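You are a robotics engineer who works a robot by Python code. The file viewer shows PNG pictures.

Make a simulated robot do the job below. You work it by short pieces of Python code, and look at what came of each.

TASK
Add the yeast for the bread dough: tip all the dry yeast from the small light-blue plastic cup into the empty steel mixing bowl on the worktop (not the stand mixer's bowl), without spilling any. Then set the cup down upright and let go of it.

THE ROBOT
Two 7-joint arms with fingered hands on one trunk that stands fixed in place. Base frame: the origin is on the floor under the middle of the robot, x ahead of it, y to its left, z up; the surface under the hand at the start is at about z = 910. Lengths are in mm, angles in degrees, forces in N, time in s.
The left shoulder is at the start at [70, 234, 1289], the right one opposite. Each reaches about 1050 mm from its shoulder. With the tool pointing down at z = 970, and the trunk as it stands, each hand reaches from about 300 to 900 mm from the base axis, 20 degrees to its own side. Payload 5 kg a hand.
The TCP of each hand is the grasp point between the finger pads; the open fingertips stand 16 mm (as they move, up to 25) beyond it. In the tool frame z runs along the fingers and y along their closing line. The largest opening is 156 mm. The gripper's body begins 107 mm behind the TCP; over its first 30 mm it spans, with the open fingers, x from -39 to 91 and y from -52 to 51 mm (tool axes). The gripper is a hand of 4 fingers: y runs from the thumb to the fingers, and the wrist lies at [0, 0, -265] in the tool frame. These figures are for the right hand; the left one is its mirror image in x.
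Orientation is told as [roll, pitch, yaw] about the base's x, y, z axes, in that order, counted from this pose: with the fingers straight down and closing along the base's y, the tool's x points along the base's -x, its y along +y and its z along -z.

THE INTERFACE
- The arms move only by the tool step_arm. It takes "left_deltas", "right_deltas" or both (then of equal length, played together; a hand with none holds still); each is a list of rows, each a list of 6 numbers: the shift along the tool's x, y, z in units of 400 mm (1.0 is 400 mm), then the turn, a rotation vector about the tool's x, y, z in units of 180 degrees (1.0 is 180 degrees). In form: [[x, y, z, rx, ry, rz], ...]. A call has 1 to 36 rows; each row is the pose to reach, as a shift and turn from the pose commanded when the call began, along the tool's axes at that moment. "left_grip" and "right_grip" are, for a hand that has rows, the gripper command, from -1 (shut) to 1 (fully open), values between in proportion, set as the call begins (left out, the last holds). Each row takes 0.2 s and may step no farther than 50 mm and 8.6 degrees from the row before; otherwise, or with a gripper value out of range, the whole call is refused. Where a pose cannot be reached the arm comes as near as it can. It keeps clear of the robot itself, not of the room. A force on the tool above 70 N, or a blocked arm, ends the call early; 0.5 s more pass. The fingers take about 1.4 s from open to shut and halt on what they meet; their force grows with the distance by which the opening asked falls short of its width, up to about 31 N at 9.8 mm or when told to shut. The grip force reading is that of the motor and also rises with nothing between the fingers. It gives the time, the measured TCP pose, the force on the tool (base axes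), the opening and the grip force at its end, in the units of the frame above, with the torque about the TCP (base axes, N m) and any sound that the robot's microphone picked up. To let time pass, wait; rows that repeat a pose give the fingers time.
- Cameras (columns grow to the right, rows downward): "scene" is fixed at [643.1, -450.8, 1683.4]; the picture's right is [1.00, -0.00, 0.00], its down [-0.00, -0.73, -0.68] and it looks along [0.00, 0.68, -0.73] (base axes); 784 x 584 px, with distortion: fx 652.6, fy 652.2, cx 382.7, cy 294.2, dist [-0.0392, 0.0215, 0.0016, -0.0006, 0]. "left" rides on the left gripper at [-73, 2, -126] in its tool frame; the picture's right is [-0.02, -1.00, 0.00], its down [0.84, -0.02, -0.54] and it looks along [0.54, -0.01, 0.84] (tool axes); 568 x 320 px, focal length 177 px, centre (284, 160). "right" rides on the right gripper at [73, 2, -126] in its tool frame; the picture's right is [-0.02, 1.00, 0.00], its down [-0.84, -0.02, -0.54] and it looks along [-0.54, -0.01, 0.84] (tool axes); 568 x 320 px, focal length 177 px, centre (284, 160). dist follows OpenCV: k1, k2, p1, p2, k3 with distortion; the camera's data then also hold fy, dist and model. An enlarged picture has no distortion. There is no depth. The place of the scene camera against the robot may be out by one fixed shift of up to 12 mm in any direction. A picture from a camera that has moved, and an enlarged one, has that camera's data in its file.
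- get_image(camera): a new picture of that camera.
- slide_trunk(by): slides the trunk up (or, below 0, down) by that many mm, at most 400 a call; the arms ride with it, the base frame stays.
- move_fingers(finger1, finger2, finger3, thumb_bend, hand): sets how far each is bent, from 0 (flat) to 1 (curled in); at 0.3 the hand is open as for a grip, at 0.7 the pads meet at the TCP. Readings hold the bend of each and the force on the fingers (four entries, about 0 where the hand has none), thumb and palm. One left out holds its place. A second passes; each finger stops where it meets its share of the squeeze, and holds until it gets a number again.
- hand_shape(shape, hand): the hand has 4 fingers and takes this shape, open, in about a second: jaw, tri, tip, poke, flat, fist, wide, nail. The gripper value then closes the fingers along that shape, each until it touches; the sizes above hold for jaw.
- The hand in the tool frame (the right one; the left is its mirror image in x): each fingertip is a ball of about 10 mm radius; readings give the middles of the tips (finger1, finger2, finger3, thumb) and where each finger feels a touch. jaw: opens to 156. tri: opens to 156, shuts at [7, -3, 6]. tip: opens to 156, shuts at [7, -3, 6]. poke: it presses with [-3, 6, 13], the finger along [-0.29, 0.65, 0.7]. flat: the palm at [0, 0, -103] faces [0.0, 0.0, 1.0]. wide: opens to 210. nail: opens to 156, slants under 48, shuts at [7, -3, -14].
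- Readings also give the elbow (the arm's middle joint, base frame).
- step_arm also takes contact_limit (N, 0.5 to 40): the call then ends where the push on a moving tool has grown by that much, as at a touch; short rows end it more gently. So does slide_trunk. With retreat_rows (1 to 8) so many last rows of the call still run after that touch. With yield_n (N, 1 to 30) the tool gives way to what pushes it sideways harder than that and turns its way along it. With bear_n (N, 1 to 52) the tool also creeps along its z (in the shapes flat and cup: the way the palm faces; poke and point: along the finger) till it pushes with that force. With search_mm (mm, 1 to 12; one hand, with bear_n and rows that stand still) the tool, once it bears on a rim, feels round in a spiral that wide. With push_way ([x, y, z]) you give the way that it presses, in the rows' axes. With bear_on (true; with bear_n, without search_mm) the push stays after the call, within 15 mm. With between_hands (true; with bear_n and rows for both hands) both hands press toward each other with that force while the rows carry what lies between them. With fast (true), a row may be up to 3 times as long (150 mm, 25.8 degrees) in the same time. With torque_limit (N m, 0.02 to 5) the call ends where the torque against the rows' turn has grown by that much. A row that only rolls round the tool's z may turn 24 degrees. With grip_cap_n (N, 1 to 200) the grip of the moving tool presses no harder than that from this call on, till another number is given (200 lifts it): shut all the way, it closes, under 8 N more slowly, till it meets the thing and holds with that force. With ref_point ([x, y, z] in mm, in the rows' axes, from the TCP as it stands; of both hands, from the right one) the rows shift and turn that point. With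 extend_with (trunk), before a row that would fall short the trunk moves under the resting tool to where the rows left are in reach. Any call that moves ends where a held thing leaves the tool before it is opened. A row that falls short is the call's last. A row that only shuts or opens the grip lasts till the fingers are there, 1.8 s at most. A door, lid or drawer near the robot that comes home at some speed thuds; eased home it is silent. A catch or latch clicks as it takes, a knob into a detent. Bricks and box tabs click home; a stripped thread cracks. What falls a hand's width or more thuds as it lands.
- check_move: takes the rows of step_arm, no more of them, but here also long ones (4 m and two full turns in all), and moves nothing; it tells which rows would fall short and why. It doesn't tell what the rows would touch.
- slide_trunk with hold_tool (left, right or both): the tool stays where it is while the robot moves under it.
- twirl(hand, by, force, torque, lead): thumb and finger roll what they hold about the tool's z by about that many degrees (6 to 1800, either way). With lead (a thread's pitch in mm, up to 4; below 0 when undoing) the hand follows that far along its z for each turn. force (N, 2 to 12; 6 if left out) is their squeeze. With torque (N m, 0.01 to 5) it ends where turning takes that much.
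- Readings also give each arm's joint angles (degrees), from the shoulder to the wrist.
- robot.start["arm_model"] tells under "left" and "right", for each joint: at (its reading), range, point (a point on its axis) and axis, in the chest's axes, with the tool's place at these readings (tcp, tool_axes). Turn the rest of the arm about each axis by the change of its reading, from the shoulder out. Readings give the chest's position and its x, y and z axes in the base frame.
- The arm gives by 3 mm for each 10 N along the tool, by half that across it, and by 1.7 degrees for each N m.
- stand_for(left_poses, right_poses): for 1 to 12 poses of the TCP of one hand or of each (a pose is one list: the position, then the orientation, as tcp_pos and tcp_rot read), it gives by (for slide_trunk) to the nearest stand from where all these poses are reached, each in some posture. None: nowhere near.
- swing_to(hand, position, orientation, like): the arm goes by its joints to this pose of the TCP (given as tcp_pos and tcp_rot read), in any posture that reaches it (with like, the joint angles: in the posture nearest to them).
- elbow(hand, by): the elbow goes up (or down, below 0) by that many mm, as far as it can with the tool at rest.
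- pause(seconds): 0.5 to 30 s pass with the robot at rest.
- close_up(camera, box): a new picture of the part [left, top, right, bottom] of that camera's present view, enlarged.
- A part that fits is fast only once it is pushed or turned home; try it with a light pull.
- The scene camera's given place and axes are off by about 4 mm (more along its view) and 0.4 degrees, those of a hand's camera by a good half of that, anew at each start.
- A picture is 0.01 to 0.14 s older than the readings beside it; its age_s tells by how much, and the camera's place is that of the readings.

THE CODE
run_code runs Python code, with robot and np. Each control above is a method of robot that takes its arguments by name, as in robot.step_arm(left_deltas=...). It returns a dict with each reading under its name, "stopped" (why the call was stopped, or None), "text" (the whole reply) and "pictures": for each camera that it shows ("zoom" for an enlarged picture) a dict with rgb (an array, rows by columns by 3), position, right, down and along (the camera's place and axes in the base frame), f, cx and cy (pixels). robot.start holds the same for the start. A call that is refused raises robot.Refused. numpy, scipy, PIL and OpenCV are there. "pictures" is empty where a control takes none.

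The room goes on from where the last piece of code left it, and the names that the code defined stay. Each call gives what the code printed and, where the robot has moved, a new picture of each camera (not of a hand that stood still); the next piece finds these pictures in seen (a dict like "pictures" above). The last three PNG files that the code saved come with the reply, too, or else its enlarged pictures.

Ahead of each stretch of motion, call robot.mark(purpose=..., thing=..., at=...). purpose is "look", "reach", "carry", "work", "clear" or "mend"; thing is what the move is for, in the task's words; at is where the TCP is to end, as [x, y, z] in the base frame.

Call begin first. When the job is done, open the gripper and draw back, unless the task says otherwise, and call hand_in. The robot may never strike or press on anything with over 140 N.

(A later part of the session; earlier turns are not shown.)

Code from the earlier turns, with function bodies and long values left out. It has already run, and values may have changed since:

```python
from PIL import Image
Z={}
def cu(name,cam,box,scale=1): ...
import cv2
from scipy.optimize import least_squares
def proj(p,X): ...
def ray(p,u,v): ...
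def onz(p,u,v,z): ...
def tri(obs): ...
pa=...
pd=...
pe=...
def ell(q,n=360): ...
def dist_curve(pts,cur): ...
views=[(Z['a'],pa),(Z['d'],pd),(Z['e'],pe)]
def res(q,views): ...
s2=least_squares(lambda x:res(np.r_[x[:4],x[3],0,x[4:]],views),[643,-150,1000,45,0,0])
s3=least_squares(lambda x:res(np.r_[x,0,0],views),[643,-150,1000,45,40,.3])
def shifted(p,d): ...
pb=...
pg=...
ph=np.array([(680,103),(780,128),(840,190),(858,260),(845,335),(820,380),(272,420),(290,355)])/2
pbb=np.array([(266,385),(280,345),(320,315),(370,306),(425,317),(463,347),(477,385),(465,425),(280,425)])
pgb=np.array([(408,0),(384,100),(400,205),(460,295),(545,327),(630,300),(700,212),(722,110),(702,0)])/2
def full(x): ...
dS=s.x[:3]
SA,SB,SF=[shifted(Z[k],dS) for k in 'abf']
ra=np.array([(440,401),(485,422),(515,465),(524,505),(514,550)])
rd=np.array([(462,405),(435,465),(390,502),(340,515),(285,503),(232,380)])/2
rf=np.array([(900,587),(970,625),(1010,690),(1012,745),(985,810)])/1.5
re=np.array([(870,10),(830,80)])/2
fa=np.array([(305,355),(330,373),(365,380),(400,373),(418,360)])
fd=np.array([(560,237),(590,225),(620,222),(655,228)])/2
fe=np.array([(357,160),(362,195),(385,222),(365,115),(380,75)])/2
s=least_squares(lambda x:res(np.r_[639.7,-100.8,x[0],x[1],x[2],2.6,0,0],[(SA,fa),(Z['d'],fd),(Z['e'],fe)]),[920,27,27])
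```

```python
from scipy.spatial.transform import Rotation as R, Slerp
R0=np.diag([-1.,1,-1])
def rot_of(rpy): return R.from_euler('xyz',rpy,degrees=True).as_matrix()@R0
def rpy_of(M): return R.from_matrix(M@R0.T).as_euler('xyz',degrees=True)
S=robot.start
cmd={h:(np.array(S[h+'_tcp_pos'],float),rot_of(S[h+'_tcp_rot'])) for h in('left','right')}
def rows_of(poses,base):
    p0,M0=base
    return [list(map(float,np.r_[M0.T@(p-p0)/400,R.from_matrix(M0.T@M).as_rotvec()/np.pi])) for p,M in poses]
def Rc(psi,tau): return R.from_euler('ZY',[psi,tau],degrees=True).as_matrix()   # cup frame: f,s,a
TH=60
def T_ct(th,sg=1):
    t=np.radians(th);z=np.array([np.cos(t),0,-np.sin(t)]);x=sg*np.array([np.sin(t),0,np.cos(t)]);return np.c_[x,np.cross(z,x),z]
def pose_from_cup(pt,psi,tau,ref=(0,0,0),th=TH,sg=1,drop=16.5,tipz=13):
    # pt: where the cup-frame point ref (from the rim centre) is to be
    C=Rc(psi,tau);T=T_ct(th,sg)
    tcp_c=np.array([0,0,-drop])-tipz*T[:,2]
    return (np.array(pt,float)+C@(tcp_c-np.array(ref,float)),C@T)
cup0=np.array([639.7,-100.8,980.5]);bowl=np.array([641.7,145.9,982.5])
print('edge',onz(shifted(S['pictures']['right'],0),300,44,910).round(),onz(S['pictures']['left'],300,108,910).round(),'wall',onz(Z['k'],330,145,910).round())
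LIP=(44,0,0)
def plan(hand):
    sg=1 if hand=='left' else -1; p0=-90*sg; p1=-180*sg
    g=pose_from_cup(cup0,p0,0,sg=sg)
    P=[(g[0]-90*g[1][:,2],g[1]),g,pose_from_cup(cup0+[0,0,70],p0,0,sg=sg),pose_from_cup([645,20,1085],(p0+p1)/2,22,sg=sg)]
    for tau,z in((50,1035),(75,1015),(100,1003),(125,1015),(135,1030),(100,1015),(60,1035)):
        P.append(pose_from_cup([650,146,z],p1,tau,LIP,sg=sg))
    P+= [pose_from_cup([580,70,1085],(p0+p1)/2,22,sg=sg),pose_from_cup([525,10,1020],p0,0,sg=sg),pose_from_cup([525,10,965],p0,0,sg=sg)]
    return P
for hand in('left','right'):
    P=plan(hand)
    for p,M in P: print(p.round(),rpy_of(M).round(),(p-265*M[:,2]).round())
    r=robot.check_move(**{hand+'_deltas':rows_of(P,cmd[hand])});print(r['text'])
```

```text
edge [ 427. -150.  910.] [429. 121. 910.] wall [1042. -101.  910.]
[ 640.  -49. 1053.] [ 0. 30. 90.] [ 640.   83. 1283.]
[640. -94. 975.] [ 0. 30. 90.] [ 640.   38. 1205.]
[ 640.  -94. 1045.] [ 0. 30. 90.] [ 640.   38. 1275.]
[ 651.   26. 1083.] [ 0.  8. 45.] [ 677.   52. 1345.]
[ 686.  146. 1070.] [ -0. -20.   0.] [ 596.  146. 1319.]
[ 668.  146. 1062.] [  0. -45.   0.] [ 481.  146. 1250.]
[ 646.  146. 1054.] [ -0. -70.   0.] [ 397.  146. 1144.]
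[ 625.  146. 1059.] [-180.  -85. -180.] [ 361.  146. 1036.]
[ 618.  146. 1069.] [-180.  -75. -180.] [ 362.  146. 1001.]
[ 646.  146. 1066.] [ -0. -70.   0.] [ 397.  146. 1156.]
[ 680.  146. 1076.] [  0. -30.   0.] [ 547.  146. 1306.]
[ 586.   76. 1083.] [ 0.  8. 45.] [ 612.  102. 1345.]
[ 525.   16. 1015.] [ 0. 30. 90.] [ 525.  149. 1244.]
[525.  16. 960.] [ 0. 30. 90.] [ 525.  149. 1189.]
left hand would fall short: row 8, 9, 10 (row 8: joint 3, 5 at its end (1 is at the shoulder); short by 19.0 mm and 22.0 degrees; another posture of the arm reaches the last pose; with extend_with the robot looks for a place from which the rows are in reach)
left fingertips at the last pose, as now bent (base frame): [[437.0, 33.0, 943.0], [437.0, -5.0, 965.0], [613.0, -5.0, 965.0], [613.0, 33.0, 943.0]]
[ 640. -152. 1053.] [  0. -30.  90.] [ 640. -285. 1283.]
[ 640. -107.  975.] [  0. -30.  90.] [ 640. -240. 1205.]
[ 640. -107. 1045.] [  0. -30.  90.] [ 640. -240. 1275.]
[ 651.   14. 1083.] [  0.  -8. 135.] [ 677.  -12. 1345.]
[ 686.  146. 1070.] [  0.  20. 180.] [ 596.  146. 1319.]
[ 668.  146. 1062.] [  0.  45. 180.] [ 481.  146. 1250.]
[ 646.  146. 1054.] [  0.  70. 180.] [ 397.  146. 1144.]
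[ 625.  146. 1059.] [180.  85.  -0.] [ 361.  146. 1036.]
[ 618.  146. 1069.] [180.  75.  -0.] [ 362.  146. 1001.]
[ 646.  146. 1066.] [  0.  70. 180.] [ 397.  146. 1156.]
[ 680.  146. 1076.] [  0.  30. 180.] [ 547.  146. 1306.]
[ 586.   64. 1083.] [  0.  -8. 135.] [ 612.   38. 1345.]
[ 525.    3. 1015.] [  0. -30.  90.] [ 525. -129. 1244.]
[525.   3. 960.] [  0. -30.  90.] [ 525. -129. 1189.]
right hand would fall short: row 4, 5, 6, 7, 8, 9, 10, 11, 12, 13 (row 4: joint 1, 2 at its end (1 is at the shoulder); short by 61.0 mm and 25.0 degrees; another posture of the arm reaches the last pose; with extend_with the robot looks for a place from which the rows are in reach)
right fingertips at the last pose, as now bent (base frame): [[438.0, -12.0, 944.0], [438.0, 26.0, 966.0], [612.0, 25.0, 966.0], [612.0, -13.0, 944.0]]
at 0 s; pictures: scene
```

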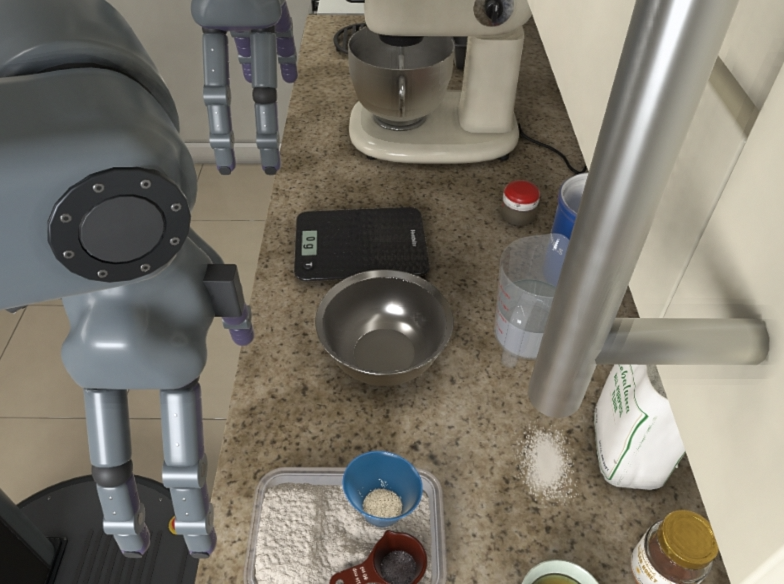

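```python
def plan2(p0,p1,pend=None):
    pend=p1 if pend is None else pend
    g=pose_from_cup(cup0,p0,0)
    P=[(g[0]-90*g[1][:,2],g[1]),g,pose_from_cup(cup0+[0,0,70],p0,0),pose_from_cup([645,20,1085],(p0+p1)/2,22)]
    for tau,z in((50,1035),(75,1015),(100,1003),(115,1008),(125,1015),(135,1030),(100,1015),(60,1035)):
        P.append(pose_from_cup([642,146,z],p1+(pend-p1)*(tau-50)/85,tau,LIP))
    P+= [pose_from_cup([580,70,1085],(p0+p1)/2,22),pose_from_cup([525,10,1020],p0,0),pose_from_cup([525,10,965],p0,0)]
    return P
for p1 in(-120,-135,-150,-165,-195,-210,-225,-240,-270):
    r=robot.check_move(left_deltas=rows_of(plan2(-90,p1),cmd['left']));print(p1,r['text'].split('\n')[0])
print(r.keys())
```

```text
-120 left hand would fall short: row 10 (row 10: joint 3, 6 at its end (1 is at the shoulder); short by 9.0 mm and 8.0 degrees; another posture of the arm reaches the last pose; with extend_with the robot looks for a place from which the rows are in reach)
-135 left hand would fall short: row 10 (row 10: joint 3, 6 at its end (1 is at the shoulder); short by 3.0 mm and 3.0 degrees; another posture of the arm reaches the last pose; with extend_with the robot looks for a place from which the rows are in reach)
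-150 every row is in reach
-165 left hand would fall short: row 10 (row 10: joint 3, 6 at its end (1 is at the shoulder); short by 5.0 mm and 4.0 degrees; another posture of the arm reaches the last pose; with extend_with the robot looks for a place from which the rows are in reach)
-195 every row is in reach
-210 every row is in reach
-225 left hand would fall short: row 10, 11 (row 10: joint 7 at its end (1 is at the shoulder); short by 14.0 mm and 10.0 degrees; another posture of the arm reaches the last pose; with extend_with the robot looks for a place from which the rows are in reach)
-240 left hand would fall short: row 10, 11 (row 10: joint 7 at its end (1 is at the shoulder); short by 12.0 mm and 9.0 degrees; another posture of the arm reaches the last pose; with extend_with the robot looks for a place from which the rows are in reach)
-270 left hand would fall short: row 8, 9, 10, 11 (row 8: joint 7 at its end (1 is at the shoulder); short by 5.0 mm and 5.0 degrees; another posture of the arm reaches the last pose; with extend_with the robot looks for a place from which the rows are in reach)
dict_keys(['stopped', 'text', 'left hand would fall short', 'left fingertips at the last pose, as now bent (base frame)', 'pictures'])
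at 0 s; pictures: scene
```

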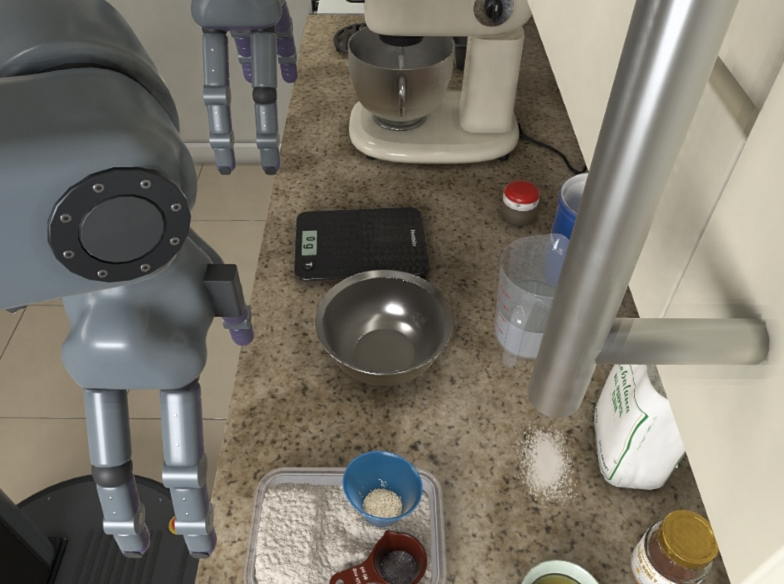

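```python
AM=S['arm_model']['left'];chest=np.array(S['chest position'])
pt=np.array(AM['point']);ax=np.array(AM['axis']);at=np.array(AM['at']);rng=np.array(AM['range'])
def fk(q):
    M=np.eye(3);t=np.zeros(3);ps=[];as_=[]
    for i in range(7):
        ps.append(M@pt[i]+t);as_.append(M@ax[i])
        Ri=R.from_rotvec(ax[i]/np.linalg.norm(ax[i])*np.radians(q[i]-at[i])).as_matrix()
        t=M@(pt[i]-Ri@pt[i])+t;M=M@Ri
    return M@np.array(AM['tcp'])+t+chest,M@np.array(AM['tool_axes']).T,np.array(ps)+chest,np.array(as_)
def ik(q,p,M,it=8,k=0.02):
    q=q.copy();mid=rng.mean(1);hw=(rng[:,1]-rng[:,0])/2
    for _ in range(it):
        pp,MM,ps,as_=fk(q)
        e=np.r_[(p-pp)/300,R.from_matrix(M@MM.T).as_rotvec()]
        J=np.vstack([np.cross(as_,pp-ps).T/300,as_.T])
        Jp=J.T@np.linalg.inv(J@J.T+1e-4*np.eye(6))
        g=-((q-mid)/hw)**3*k
        q=np.clip(q+np.degrees(Jp@e+(np.eye(7)-Jp@J)@g),rng[:,0],rng[:,1])
    return q,np.linalg.norm(e)
def dense(P,start,ds=25,da=5):
    out=[];a=start;idx=[]
    for b in P:
        n=int(max(1,np.ceil(np.linalg.norm(b[0]-a[0])/ds),np.ceil(np.degrees(R.from_matrix(a[1].T@b[1]).magnitude())/da)))
        rv=R.from_matrix(a[1].T@b[1]).as_rotvec()
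        for i in range(1,n+1): out.append((a[0]+(b[0]-a[0])*i/n,a[1]@R.from_rotvec(rv*i/n).as_matrix()))
        idx.append(len(out)-1);a=b
    return out,idx
for p1 in(-150,-195,-210):
    D,idx=dense(plan2(-90,p1),cmd['left']);q=at.copy();print(p1)
    for i,(p,M) in enumerate(D):
        q,e=ik(q,p,M)
        if i in idx: print(idx.index(i)+1,q.round(),round(e,3),fk(q)[2][3].round())
```

```text
-150
1 [ 87.  36. -90.  83. -70.  67.  42.] 0.0 [ 372.  413. 1273.]
2 [ 81.  29. -91.  78. -75.  61.  42.] 0.0 [ 387.  377. 1237.]
3 [ 85.  30. -88.  79. -73.  66.  45.] 0.0 [ 389.  380. 1263.]
4 [ 95.  30. -92.  74. -78.  90.  14.] 0.0 [ 389.  378. 1318.]
5 [ 103.   44.  -99.   93. -101.   85.  -11.] 0.0 [ 338.  455. 1344.]
6 [ 106.   42. -106.  110. -126.   88.   11.] 0.0 [ 344.  444. 1357.]
7 [ 107.   30. -118.  117. -147.  102.   31.] 0.0 [ 380.  382. 1366.]
8 [ 108.   17. -128.  116. -153.  112.   42.] 0.0 [ 402.  313. 1376.]
9 [ 110.    5. -136.  112. -150.  115.   52.] 0.044 [ 408.  244. 1387.]
10 [ 113.  -10. -147.  106. -139.  115.   63.] 0.087 [ 395.  154. 1398.]
11 [ 127.   12. -136.  115. -128.   88.   46.] 0.0 [ 360.  287. 1481.]
12 [ 120.   40. -119.  100. -100.   76.   -0.] 0.0 [ 328.  436. 1418.]
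13 [ 103.   42. -101.   91.  -73.   85.   17.] 0.0 [ 345.  446. 1347.]
14 [ 87.  55. -95. 108. -74.  60.  46.] 0.0 [ 295.  504. 1273.]
15 [ 81.  55. -95. 106. -78.  56.  44.] 0.0 [ 296.  501. 1248.]
-195
1 [ 87.  36. -90.  83. -70.  67.  42.] 0.0 [ 372.  413. 1273.]
2 [ 81.  29. -91.  78. -75.  61.  42.] 0.0 [ 387.  377. 1237.]
3 [ 85.  30. -88.  79. -73.  66.  45.] 0.0 [ 389.  380. 1263.]
4 [ 95.  27. -92.  70. -78.  93.  -9.] 0.0 [ 396.  361. 1319.]
5 [ 96.  51. -93.  96. -96.  75. -59.] 0.0 [ 316.  484. 1315.]
6 [  90.   66.  -91.  119. -122.   56.  -42.] 0.0 [ 243.  541. 1289.]
7 [  72.   75.  -85.  135. -164.   46.  -12.] 0.113 [ 184.  565. 1256.]
8 [  44.   78.  -66.  144. -164.   51.    2.] 0.772 [ 151.  570. 1224.]
9 [  36.   77.  -67.  144. -164.   64.   11.] 1.249 [ 143.  569. 1210.]
10 [  72.   72. -111.  144. -164.   93.   26.] 1.723 [ 198.  557. 1235.]
11 [ 153.  -23. -147.  141. -164.   61.  105.] 0.58 [ 238.   80. 1558.]
12 [ 164.   -9. -147.  119. -158.  -14.   70.] 0.848 [ 192.  160. 1612.]
13 [ 155.  -10. -147.   99. -164.  -59.  143.] 0.641 [ 239.  155. 1589.]
14 [ 150.    6. -147.  115. -155.  -33.  172.] 0.434 [ 266.  254. 1581.]
15 [ 142.    8. -147.  114. -158.  -27.  172.] 0.406 [ 305.  262. 1550.]
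-210
1 [ 87.  36. -90.  83. -70.  67.  42.] 0.0 [ 372.  413. 1273.]
2 [ 81.  29. -91.  78. -75.  61.  42.] 0.0 [ 387.  377. 1237.]
3 [ 85.  30. -88.  79. -73.  66.  45.] 0.0 [ 389.  380. 1263.]
4 [ 95.  26. -92.  69. -78.  94. -17.] 0.0 [ 399.  355. 1320.]
5 [ 94.  52. -90.  95. -92.  73. -76.] 0.0 [ 312.  488. 1305.]
6 [  84.   70.  -87.  115. -107.   46.  -69.] 0.0 [ 220.  552. 1276.]
7 [  66.   82.  -79.  128. -152.   20.  -35.] 0.0 [ 148.  576. 1261.]
8 [ -13.   65.   -5.  128. -164.    8.  -47.] 0.009 [  68.  551. 1134.]
9 [ -19.   55.   -2.  123. -157.   -5.  -64.] 0.0 [  35.  519. 1085.]
10 [ -18.   50.   -5.  118. -152.  -19.  -73.] 0.0 [  28.  502. 1064.]
11 [  -2.   61.   -7.  125. -126.   29.  -82.] 0.0 [  95.  538. 1113.]
12 [  50.   48.  -38.  105. -117.   85.  -81.] 0.0 [ 278.  480. 1148.]
13 [ 79.  36. -69.  87. -92. 105. -11.] 0.0 [ 366.  417. 1241.]
14 [ 68.  54. -74. 108. -83.  69.  48.] 0.0 [ 288.  499. 1212.]
15 [ 65.  54. -77. 106. -86.  64.  46.] 0.0 [ 284.  497. 1196.]
at 0 s; pictures: none, as the robot has not moved
```

```python
def best(p,M,seeds):
    out=[]
    mid=rng.mean(1);hw=(rng[:,1]-rng[:,0])/2
    for q0 in seeds:
        def f(q):
            pp,MM,_,_=fk(q);return np.r_[(p-pp)/3,R.from_matrix(M@MM.T).as_rotvec()*100,((q-mid)/hw)**5]
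        s=least_squares(f,np.clip(q0,rng[:,0]+1,rng[:,1]-1),bounds=(rng[:,0],rng[:,1]),max_nfev=60)
        out.append((round(np.linalg.norm(s.fun[:6]),2),round(np.min(hw-abs(s.x-mid))),s.x.round(),fk(s.x)[2][3].round()))
    return out
for p1 in(-120,-135,-150,-165,-180,-200,-220):
    p,M=pose_from_cup([642,146,1015],p1,128,LIP)
    print(p1)
    for o in best(p,M,[np.array([90,20,-110,115,-140,100,40.]),np.array([20,30,-40,115,-140,50,0.])]): print('   ',o)
```

```text
-120
    (np.float64(2.6), 0, array([ 111.,  -18., -147.,   80., -110.,  115.,   53.]), array([ 387.,  110., 1379.]))
    (np.float64(2.6), 0, array([ 111.,  -18., -147.,   80., -110.,  115.,   53.]), array([ 387.,  110., 1379.]))
-135
    (np.float64(0.03), 0, array([ 112.,  -12., -144.,   95., -124.,  115.,   58.]), array([ 393.,  141., 1394.]))
    (np.float64(0.03), 0, array([ 112.,  -12., -144.,   95., -124.,  115.,   58.]), array([ 393.,  141., 1394.]))
-150
    (np.float64(0.03), 2, array([ 116.,   -9., -145.,  108., -136.,  112.,   63.]), array([ 391.,  163., 1415.]))
    (np.float64(0.03), 2, array([ 116.,   -9., -145.,  108., -136.,  112.,   63.]), array([ 391.,  163., 1415.]))
-165
    (np.float64(0.05), 0, array([ 116.,    1., -147.,  121., -157.,  112.,   62.]), array([ 397.,  223., 1419.]))
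    (np.float64(0.05), 0, array([ 116.,    1., -147.,  121., -157.,  112.,   62.]), array([ 397.,  223., 1419.]))
-180
    (np.float64(15.24), 0, array([ 121.,    5., -147.,  128., -164.,  106.,   62.]), array([ 385.,  244., 1446.]))
    (np.float64(0.01), 21, array([ -27.,   -2.,   -6.,  122., -132.,   -5., -143.]), array([-62., 217., 962.]))
-200
    (np.float64(40.78), 0, array([ 131.,    1., -147.,  136., -164.,   98.,   67.]), array([ 354.,  223., 1497.]))
    (np.float64(0.0), 25, array([ -19.,   44.,  -11.,  119., -111.,  -14., -124.]), array([  14.,  475., 1038.]))
-220
    (np.float64(0.0), 33, array([  53.,   80.,  -86.,  111., -117.,  -36.,  -83.]), array([ 145.,  574., 1235.]))
    (np.float64(0.03), 32, array([  21.,   78.,  -51.,  112., -125.,  -31.,  -78.]), array([ 123.,  572., 1206.]))
at 0 s; pictures: none, as the robot has not moved
```

```python
PSI0=-121
for p1 in(-200,-205,-210,-215):
    r=robot.check_move(left_deltas=rows_of(plan2(PSI0,p1),cmd['left']));print(p1,r['text'].split('\n')[0])
def ease(n):
    t=np.arange(1,n+1)/n;return t*t*(3-2*t)
def line(a,b,n):
    rv=R.from_matrix(a[1].T@b[1]).as_rotvec()
    return [(a[0]+(b[0]-a[0])*s,a[1]@R.from_rotvec(rv*s).as_matrix()) for s in ease(n)]
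def steps(P,base):
    Q=[base]+P
    return max(np.linalg.norm(b[0]-a[0]) for a,b in zip(Q,Q[1:])),max(np.degrees(R.from_matrix(a[1].T@b[1]).magnitude()) for a,b in zip(Q,Q[1:]))
def show(r):
    for k in r:
        if k.startswith('left') or k in('stopped','clock','chest position') or 'sound' in k: print(k,r[k])
def go(P,**kw):
    r=robot.step_arm(left_deltas=rows_of(P,cmd['left']),**kw)
    if r['stopped'] is None: cmd['left']=P[-1]
    else: cmd['left']=(np.array(r['left_tcp_pos'],float),rot_of(r['left_tcp_rot']));print(r['text'])
    show(r);print('cmd',cmd['left'][0].round(1),rpy_of(cmd['left'][1]).round(1));return r
G=pose_from_cup(cup0,PSI0,0);pre=(G[0]-70*G[1][:,2],G[1])
P=line(cmd['left'],pre,16);print(steps(P,cmd['left']),G[0],pre[0])
ok=robot.check_move(left_deltas=rows_of(P,cmd['left']))['text'];print(ok)
if 'every row is in reach' in ok:
    robot.mark(purpose='reach',thing='small light-blue plastic cup',at=[float(v) for v in G[0].round()])
    r=go(P,left_grip=0.5)
```

```text
-200 left hand would fall short: row 8 (row 8: joint 5 at its end (1 is at the shoulder); short by 12.0 mm and 15.0 degrees; another posture of the arm reaches the last pose; with extend_with the robot looks for a place from which the rows are in reach)
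-205 left hand would fall short: row 8 (row 8: joint 5 at its end (1 is at the shoulder); short by 12.0 mm and 15.0 degrees; another posture of the arm reaches the last pose; with extend_with the robot looks for a place from which the rows are in reach)
-210 every row is in reach
-215 every row is in reach
(np.float64(35.79080562591389), np.float64(6.107164937585142)) [643.04774749 -95.22841255 975.25833025] [ 661.07408011  -65.22755702 1035.88010851]
every row is in reach
left fingertips at the last pose, as now bent (base frame): [[594.0, -6.0, 1019.0], [574.0, -38.0, 1041.0], [725.0, -129.0, 1041.0], [745.0, -97.0, 1019.0]]
stopped None
clock 3.6
left_tcp_pos [660.6, -65.8, 1035.1]
left_tcp_rot [0.0, 29.8, 58.9]
left_force [0.3, -0.8, 0.1]
left_torque [0.0, 0.01, 0.02]
left_width 113.9
left_grasp_force 0.0
left_shape jaw
left_bend [0.4, 0.4, 0.4, 0.42]
left_finger forces [0.0, 0.0, 0.1, 0.0, 0.1, 0.0]
left_fingertips [[-22.1, 67.6, 5.4], [21.7, 68.0, 5.8], [21.5, -67.7, 6.1], [-22.0, -67.9, 5.7]]
left_joint angles [86.8, 20.6, -92.9, 58.3, -60.6, 82.5, 3.2]
left_elbow [409.9, 328.0, 1267.7]
left joints allow a turn about the tool's z of [170.0, -190.0]
chest position [-1.1, -0.3, 1289.0]
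cmd [ 661.1  -65.2 1035.9] [-0. 30. 59.]
at 4 s; pictures: scene, left
```

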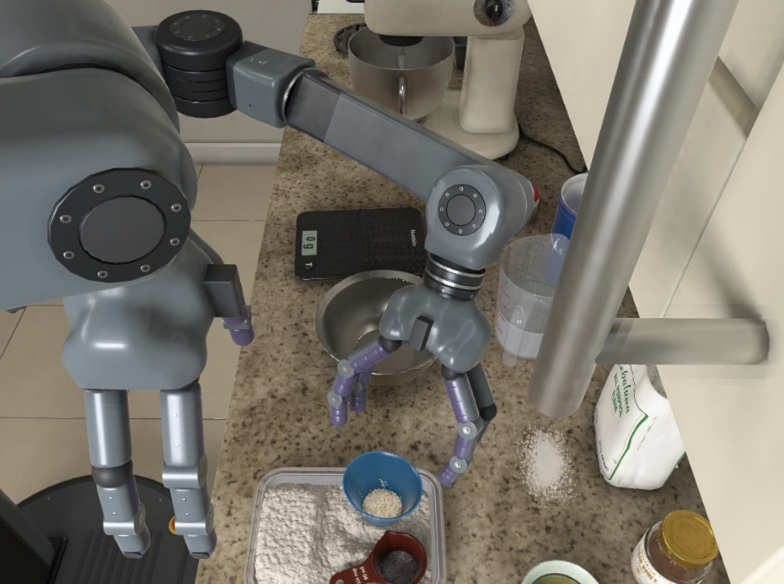

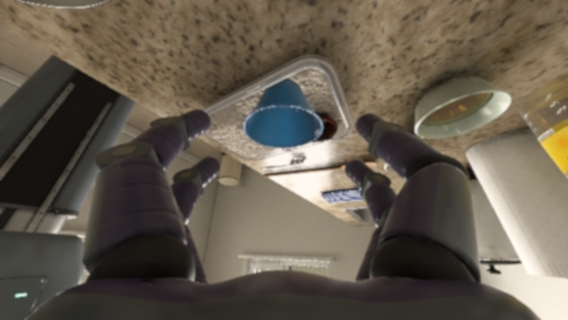

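```python
p=cu('o','left',[200,50,370,165],2)
print(p['position'],p['along'])
im=cv2.resize(p['rgb'],None,fx=2,fy=2,interpolation=cv2.INTER_CUBIC)
for q,col in((np.r_[cup0,46.5,41.4,2.6,0,0],(255,0,0)),(np.r_[cup0[:2],926,27,27,0,0,0],(255,255,0)),(np.r_[cup0[:2],912,23,23,0,0,0],(0,255,0))):
    for u,v in proj(p,ell(q,60))*2: cv2.circle(im,(int(u),int(v)),1,col,-1)
Image.fromarray(im).save('o2.png')
cu('p','scene',[310,340,510,540],1.3)
```

```text
o 492.4 281.2 306.1 (320, 568, 3)
[ 725.1   42.1 1108.8] [-0.4493 -0.768  -0.4564]
p 1896.3 311.8 -133.3 (585, 784, 3)
at 4 s; pictures: o.png, o2.png, p.png
```

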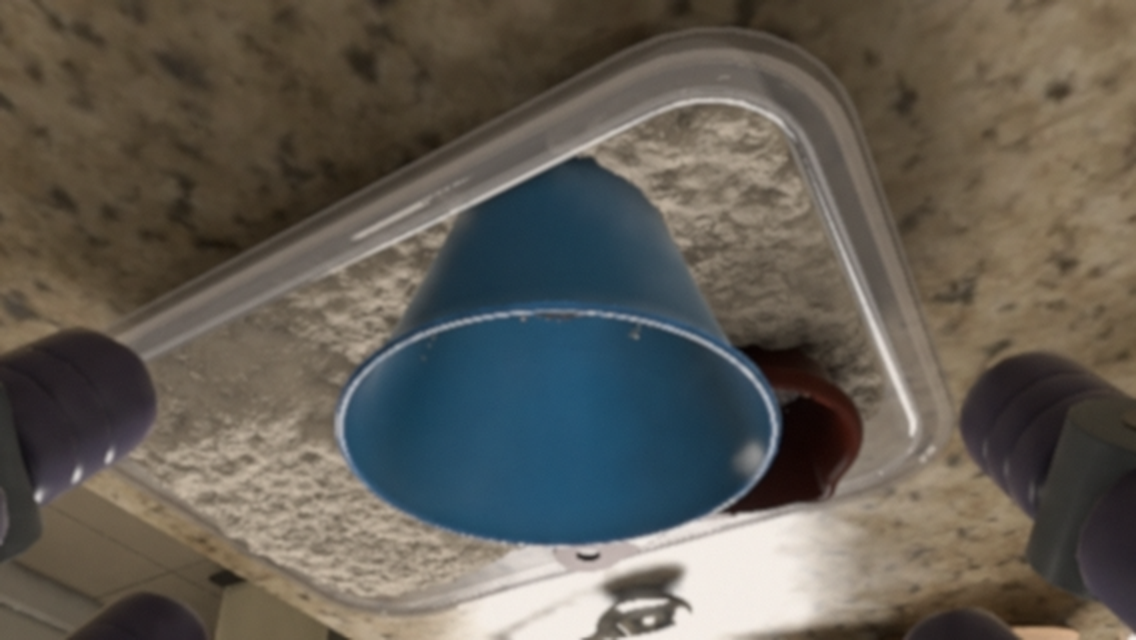

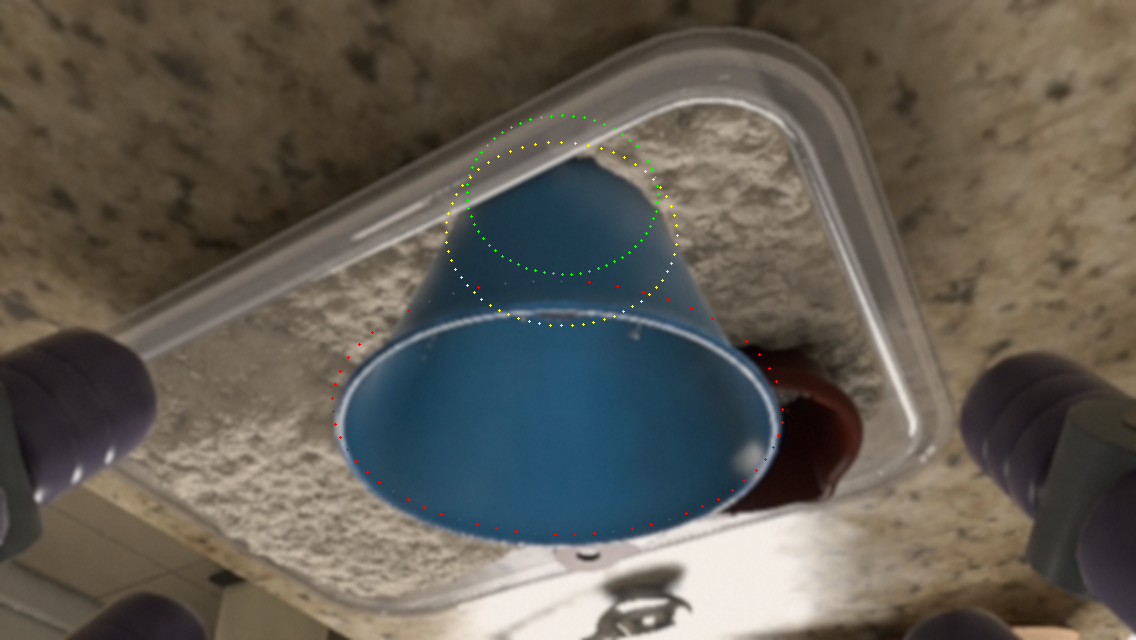

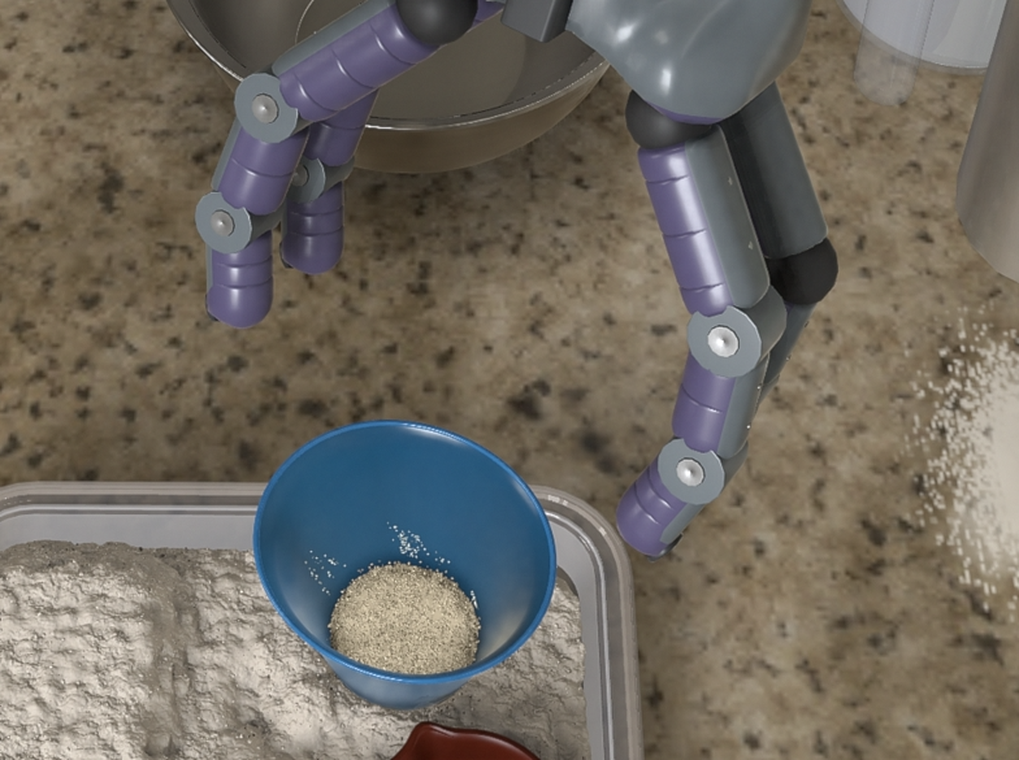

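```python
po=np.array([(335,425),(350,378),(400,335),(470,308),(560,299),(650,310),(725,342),(768,385),(781,430),(765,475),(720,515),(650,538),(560,545),(470,533),(400,505),(352,468)])/2
Mt=rot_of(r['left_tcp_rot']);pt_=np.array(r['left_tcp_pos']);tips=np.array(r['left_fingertips'])@Mt.T+pt_
print(tips.round(1))
print('scene raw',(proj(Z['p'],tips)*1.3).round(),'\nshifted',(proj(shifted(Z['p'],dS),tips)*1.3).round())
print('hand',(proj(Z['o'],tips)*2).round())
tipobs={0:(314,245),1:(240,296),2:(648,522)}
def full2(x):
    d=x[:3]; cup=np.r_[x[3:9],x[15:17]]; bw=np.r_[x[9:13],x[12],0,0,0]; bb=np.r_[x[9:11],x[13],x[14],x[14],0,0,0]
    rr=[res(cup,[(shifted(Z['a'],d),pa),(Z['o'],po),(Z['o'],po)]),0.5*res(cup,[(Z['d'],pd),(Z['e'],pe)]),
       0.5*res(bw,[(shifted(Z['b'],d),pb),(Z['g'],pg),(Z['h'],ph)]),
       0.5*res(bb,[(shifted(Z['b'],d),pbb),(Z['g'],pgb)])]
    for k,uv in tipobs.items(): rr.append((proj(shifted(Z['p'],d),tips[k])[0]-np.array(uv)/1.3)/Z['p']['f']*750)
    rr.append(d/8);rr.append(x[15:17]*20)
    return np.concatenate(rr)
s=least_squares(full2,np.r_[dS,cup0,46.5,41.4,2.6,bowl,95.6,907,45,0,0]);print(np.round(s.x,2));print(np.round(s.fun,1))
dS2=s.x[:3]
for z in(934,937,940,943,946):
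    print(z,'+y',onz(Z['o'],300/2,222/2,z).round(),onz(shifted(SF,dS2-dS),500/1.5,266/1.5,z).round(),'+x',onz(Z['o'],908/2,290/2,z).round(),onz(shifted(SF,dS2-dS),1103/1.5,600/1.5,z).round())
```

```text
[[ 611.2  -16.8 1019.4]
 [ 591.2  -49.3 1040.9]
 [ 707.4 -119.3 1040.5]
 [ 727.1  -87.  1019.2]]
scene raw [[303. 258.]
 [232. 310.]
 [632. 525.]
 [687. 459.]] 
shifted [[314. 236.]
 [241. 288.]
 [651. 506.]
 [706. 439.]]
hand [[  74.  388.]
 [ 138.  644.]
 [ 961.  660.]
 [1040.  412.]]
[  -3.78    5.91  -17.93  639.4  -100.53  983.89   46.09   40.87    2.65  641.59  145.98  983.45   95.3   909.03   45.04   -0.01   -0.02]
[ 0.   0.2  0.5  0.7  0.3 -0.1 -0.2  0.4  0.1 -0.4 -0.4 -0.2  0.4  0.2 -0.  -0.8 -0.5 -1.3 -1.2 -0.6 -0.2  0.3  0.3 -0.  -0.1  0.3  0.9  0.5  0.1  0.  -0.1
  0.1 -0.5 -1.3 -1.2 -0.6 -0.2  0.3  0.3 -0.  -0.1  0.3  0.9  0.5  0.1  0.  -0.1  0.1  0.5  0.7  0.6  0.5  0.4  0.1  0.1 -0.2 -0.5 -0.9 -0.9 -0.9 -0.7 -0.5
 -0.1 -0.   1.9  1.5  1.9  2.  -1.5 -0.5 -0.4 -1.  -0.6  0.2  0.9  1.6 -0.3 -0.1  0.4  0.9  0.6  0.5  0.3  0.1  0.2  0.5  0.2  0.4 -0.4 -0.5 -0.8 -0.6 -0.1
  0.3  0.4  0.7  0.9  1.   0.9  0.7  0.6 -0.1 -0.7 -0.7 -1.6 -2.  -0.8  0.4  0.1  0.7  0.4 -0.2  0.1  0.1 -0.1  0.1  0.3  0.2 -0.2 -0.9 -0.5 -0.1  0.1  0.8
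  0.9  0.7  0.2 -0.5 -1.2 -0.2 -0.9  0.2 -0.4  1.  -2.5 -0.5  0.7 -2.2 -0.2 -0.3]
934 +y [596. -61. 934.] [565. -52. 934.] +x [ 708. -146.  934.] [ 711. -138.  934.]
937 +y [598. -59. 937.] [565. -54. 937.] +x [ 708. -143.  937.] [ 711. -140.  937.]
940 +y [600. -58. 940.] [565. -56. 940.] +x [ 708. -140.  940.] [ 711. -141.  940.]
943 +y [603. -56. 943.] [566. -57. 943.] +x [ 709. -137.  943.] [ 710. -142.  943.]
946 +y [605. -54. 946.] [566. -59. 946.] +x [ 709. -133.  946.] [ 710. -143.  946.]
at 4 s; pictures: none, as the robot has not moved
```

```python
cup0=np.array([639.4,-100.5,983.5]);bowl=np.array([641.6,146,983.4])
def pose_c(pt,psi,tau,ref=(0,0,0)): return pose_from_cup(pt,psi,tau,ref,drop=17,tipz=6)
G=pose_c(cup0,PSI0,0)
off=np.array(r['left_tcp_pos'])-cmd['left'][0];print(off)
Gc=(G[0]-off*0.7,G[1]);print(Gc[0])
r=go(line(cmd['left'],Gc,7))
Mt=rot_of(r['left_tcp_rot']);print((np.array(r['left_fingertips'])@Mt.T+np.array(r['left_tcp_pos'])).round(1))
cu('q','scene',[310,380,510,550],1.3)
cu('s','left',[150,40,420,230],2)
```

```text
[-0.47408011 -0.57244298 -0.78010851]
[641.2769703  -97.52778801 972.24222838]
stopped None
clock 5.4
left_tcp_pos [641.1, -97.4, 972.3]
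left_tcp_rot [0.0, 29.8, 58.9]
left_force [-0.3, -0.2, 0.5]
left_torque [-0.02, 0.0, 0.0]
left_width 113.9
left_grasp_force 0.1
left_shape jaw
left_bend [0.4, 0.4, 0.4, 0.42]
left_finger forces [0.0, 0.0, 0.0, 0.1, 0.0, 0.1]
left_fingertips [[-22.1, 67.6, 5.4], [21.7, 68.0, 5.8], [21.5, -67.7, 6.1], [-22.0, -67.9, 5.7]]
left_joint angles [82.2, 18.5, -94.3, 59.5, -62.8, 76.6, 4.2]
left_elbow [409.7, 312.8, 1241.0]
left joints allow a turn about the tool's z of [170.0, -170.0]
chest position [-1.0, -0.2, 1289.0]
cmd [641.3 -97.5 972.2] [-0. 30. 59.]
[[ 591.7  -48.4  956.6]
 [ 571.7  -80.9  978.1]
 [ 687.9 -150.9  977.7]
 [ 707.6 -118.6  956.4]]
q 2226.5 297.8 -292.9 (585, 784, 3)
s 298.0 282.3 202.1 (320, 568, 3)
at 5 s; pictures: scene, left, q.png, s.png
```

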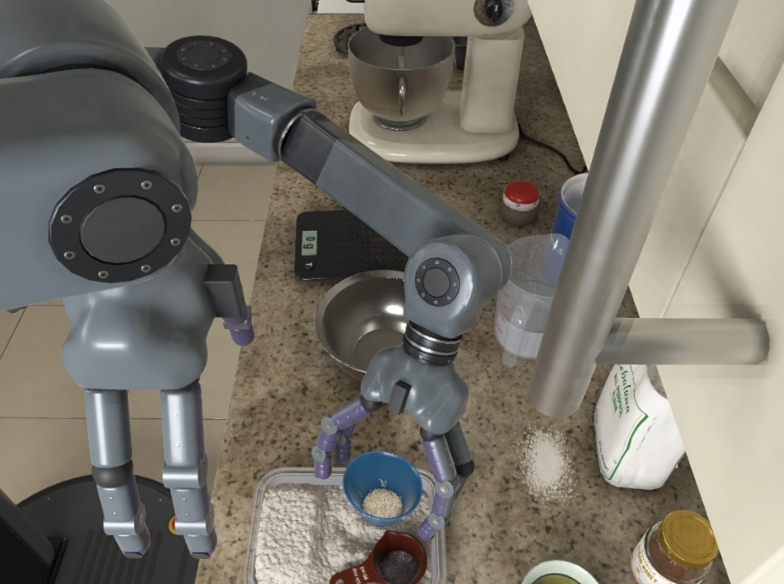

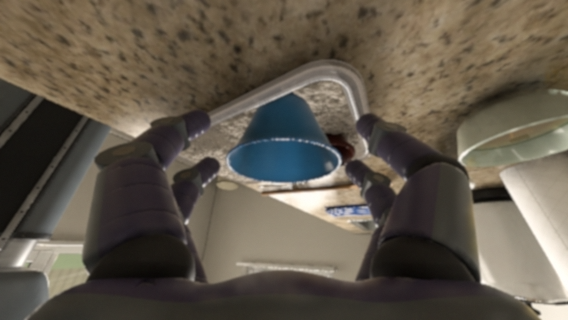

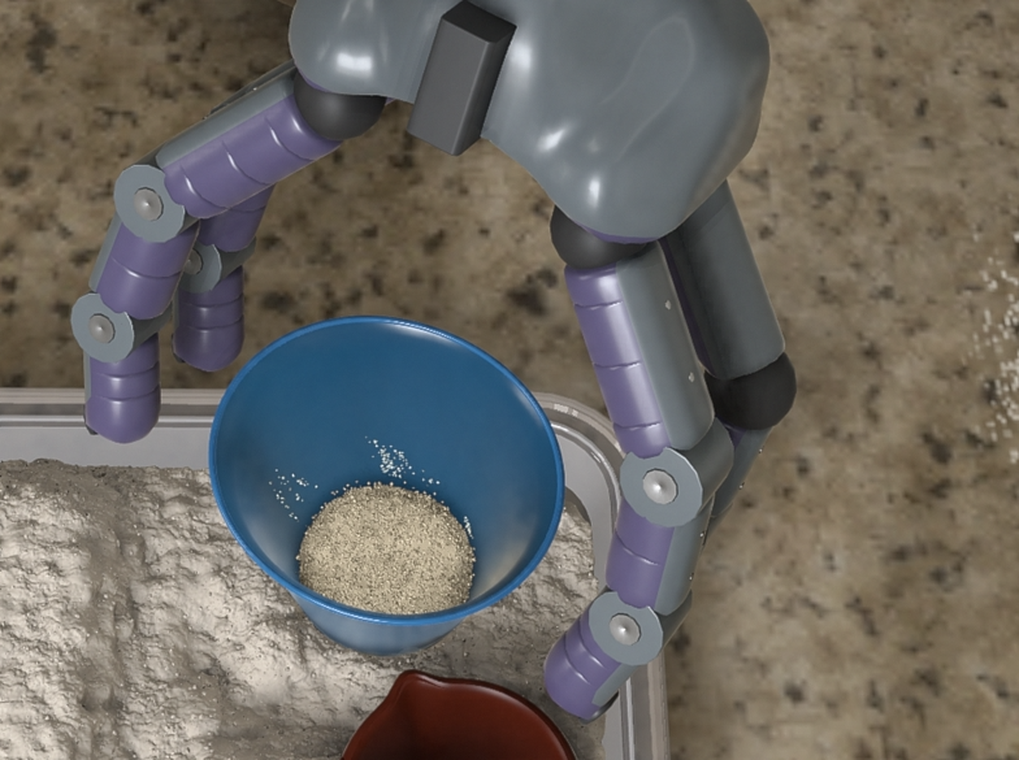

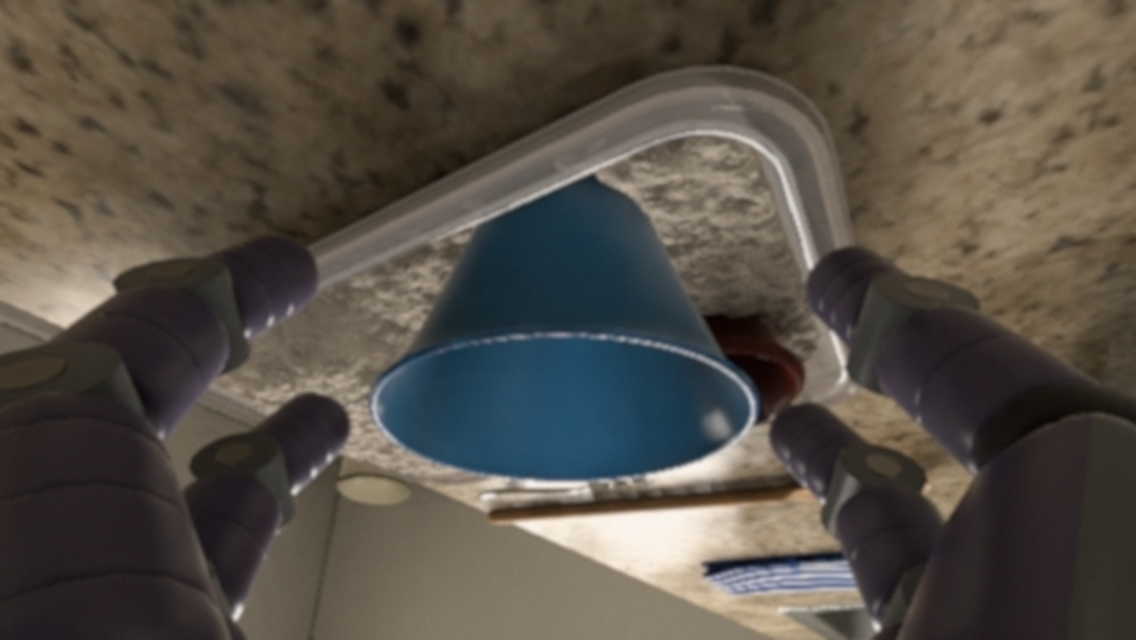

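```python
ps_=np.array([(371,405),(385,372),(430,347),(500,334),(570,331),(640,336),(705,355),(748,380),(760,408),(745,438),(700,462),(630,477),(560,479),(480,470),(420,452),(385,430)])/2
s=least_squares(lambda x:np.r_[res(np.r_[x[:6],0,0],[(Z['s'],ps_),(Z['o'],po),(shifted(Z['a'],dS2),pa)])],np.r_[cup0,46,41,2.65]);print(s.x.round(1),s.fun.round(1))
if np.linalg.norm(s.x[:3]-cup0)<2.5:
    r=go([cmd['left']],left_grip=-1,grip_cap_n=7)
    print(r['text'])
    cu('q','scene',[310,380,510,550],1.3)
    cu('t','left',[150,40,420,230],2)
```

```text
[ 639.5 -100.7  984.2   45.6   40.7    2.6] [-0.5  0.1  0.2 -0.6 -0.8 -0.5 -0.8 -0.6 -1.  -0.5 -0.5 -0.7 -1.  -1.1 -0.9 -0.8 -0.1 -0.4 -0.3  0.1  0.2  0.6  0.5  0.3  0.4  0.8  1.2  0.5 -0.1 -0.3 -0.5
  0.1  0.7  0.7  0.7  0.6  0.2 -0.   0.1  0.9  0.6 -0.1 -0.5 -0.4  0.2  0.3  0.3 -0.1]
stopped None
clock 8.5
left_tcp_pos [641.2, -97.5, 972.5]
left_tcp_rot [0.0, 29.8, 58.9]
left_force [-0.2, -0.4, -0.2]
left_mean force [0.11, -0.19, -0.05]
left_torque [-0.03, 0.01, 0.01]
left_width 61.2
left_grasp_force 6.8
left_shape jaw
left_bend [0.56, 0.53, 0.52, 0.55]
left_finger forces [5.0, 3.9, 4.3, 0.1, 4.5, 0.0]
left_fingertips [[-21.5, 35.4, 5.7], [22.5, 43.4, 6.5], [22.3, -45.6, 5.8], [-22.2, -38.7, 6.0]]
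left_touch [[-18.3, 29.9, 4.8], [21.1, 36.3, 2.4], [20.2, -38.4, 2.1], [-18.1, -31.8, 5.5]]
left_joint angles [82.2, 18.5, -94.3, 59.5, -62.8, 76.6, 4.2]
left_elbow [409.7, 312.8, 1241.0]
left joints allow a turn about the tool's z of [170.0, -170.0]
chest position [-0.9, -0.2, 1289.0]
cmd [641.3 -97.5 972.2] [-0. 30. 59.]
clock: 8.5
left_tcp_pos: [641.2, -97.5, 972.5]
left_tcp_rot: [0.0, 29.8, 58.9]
left_force: [-0.2, -0.4, -0.2]
left_mean force: [0.11, -0.19, -0.05]
left_torque: [-0.03, 0.01, 0.01]
left_width: 61.2
left_grasp_force: 6.8
left_shape: jaw
left_bend: [0.56, 0.53, 0.52, 0.55]
left_finger forces: [5.0, 3.9, 4.3, 0.1, 4.5, 0.0]
left_fingertips: [[-21.5, 35.4, 5.7], [22.5, 43.4, 6.5], [22.3, -45.6, 5.8], [-22.2, -38.7, 6.0]]
left_touch: [[-18.3, 29.9, 4.8], [21.1, 36.3, 2.4], [20.2, -38.4, 2.1], [-18.1, -31.8, 5.5]]
left_joint angles: [82.2, 18.5, -94.3, 59.5, -62.8, 76.6, 4.2]
left_elbow: [409.7, 312.8, 1241.0]
right_tcp_pos: [501.4, -187.6, 1254.4]
right_tcp_rot: [0.1, 0.0, 0.0]
right_force: [-0.3, -0.3, 0.2]
right_mean force: [0.15, -0.06, 0.15]
right_torque: [-0.03, -0.01, 0.02]
right_width: 155.9
right_grasp_force: 0.1
right_shape: jaw
right_bend: [0.3, 0.3, 0.3, 0.3]
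right_finger forces: [0.0, 0.1, 0.0, 0.0, 0.1, 0.1]
right_fingertips: [[22.4, 86.9, 5.8], [-21.9, 87.2, 6.6], [-22.1, -87.0, 5.4], [22.2, -86.7, 5.6]]
right_joint angles: [-11.5, 143.0, 23.9, 106.6, -39.0, 80.2, 119.5]
right_elbow: [159.5, -436.3, 1565.7]
left joints allow a turn about the tool's z of: [170.0, -170.0]
trunk travel left (down, up): [-675.0, 265.0]
chest position: [-0.9, -0.2, 1289.0]
chest axes: [[1.0, 0.0, -0.0002], [0.0, 1.0, 0.0001], [0.0002, -0.0001, 1.0]]
q 2226.5 297.8 -292.9 (585, 784, 3)
t 298.0 282.3 202.1 (320, 568, 3)
at 9 s; pictures: scene, left, q.png, t.png
```

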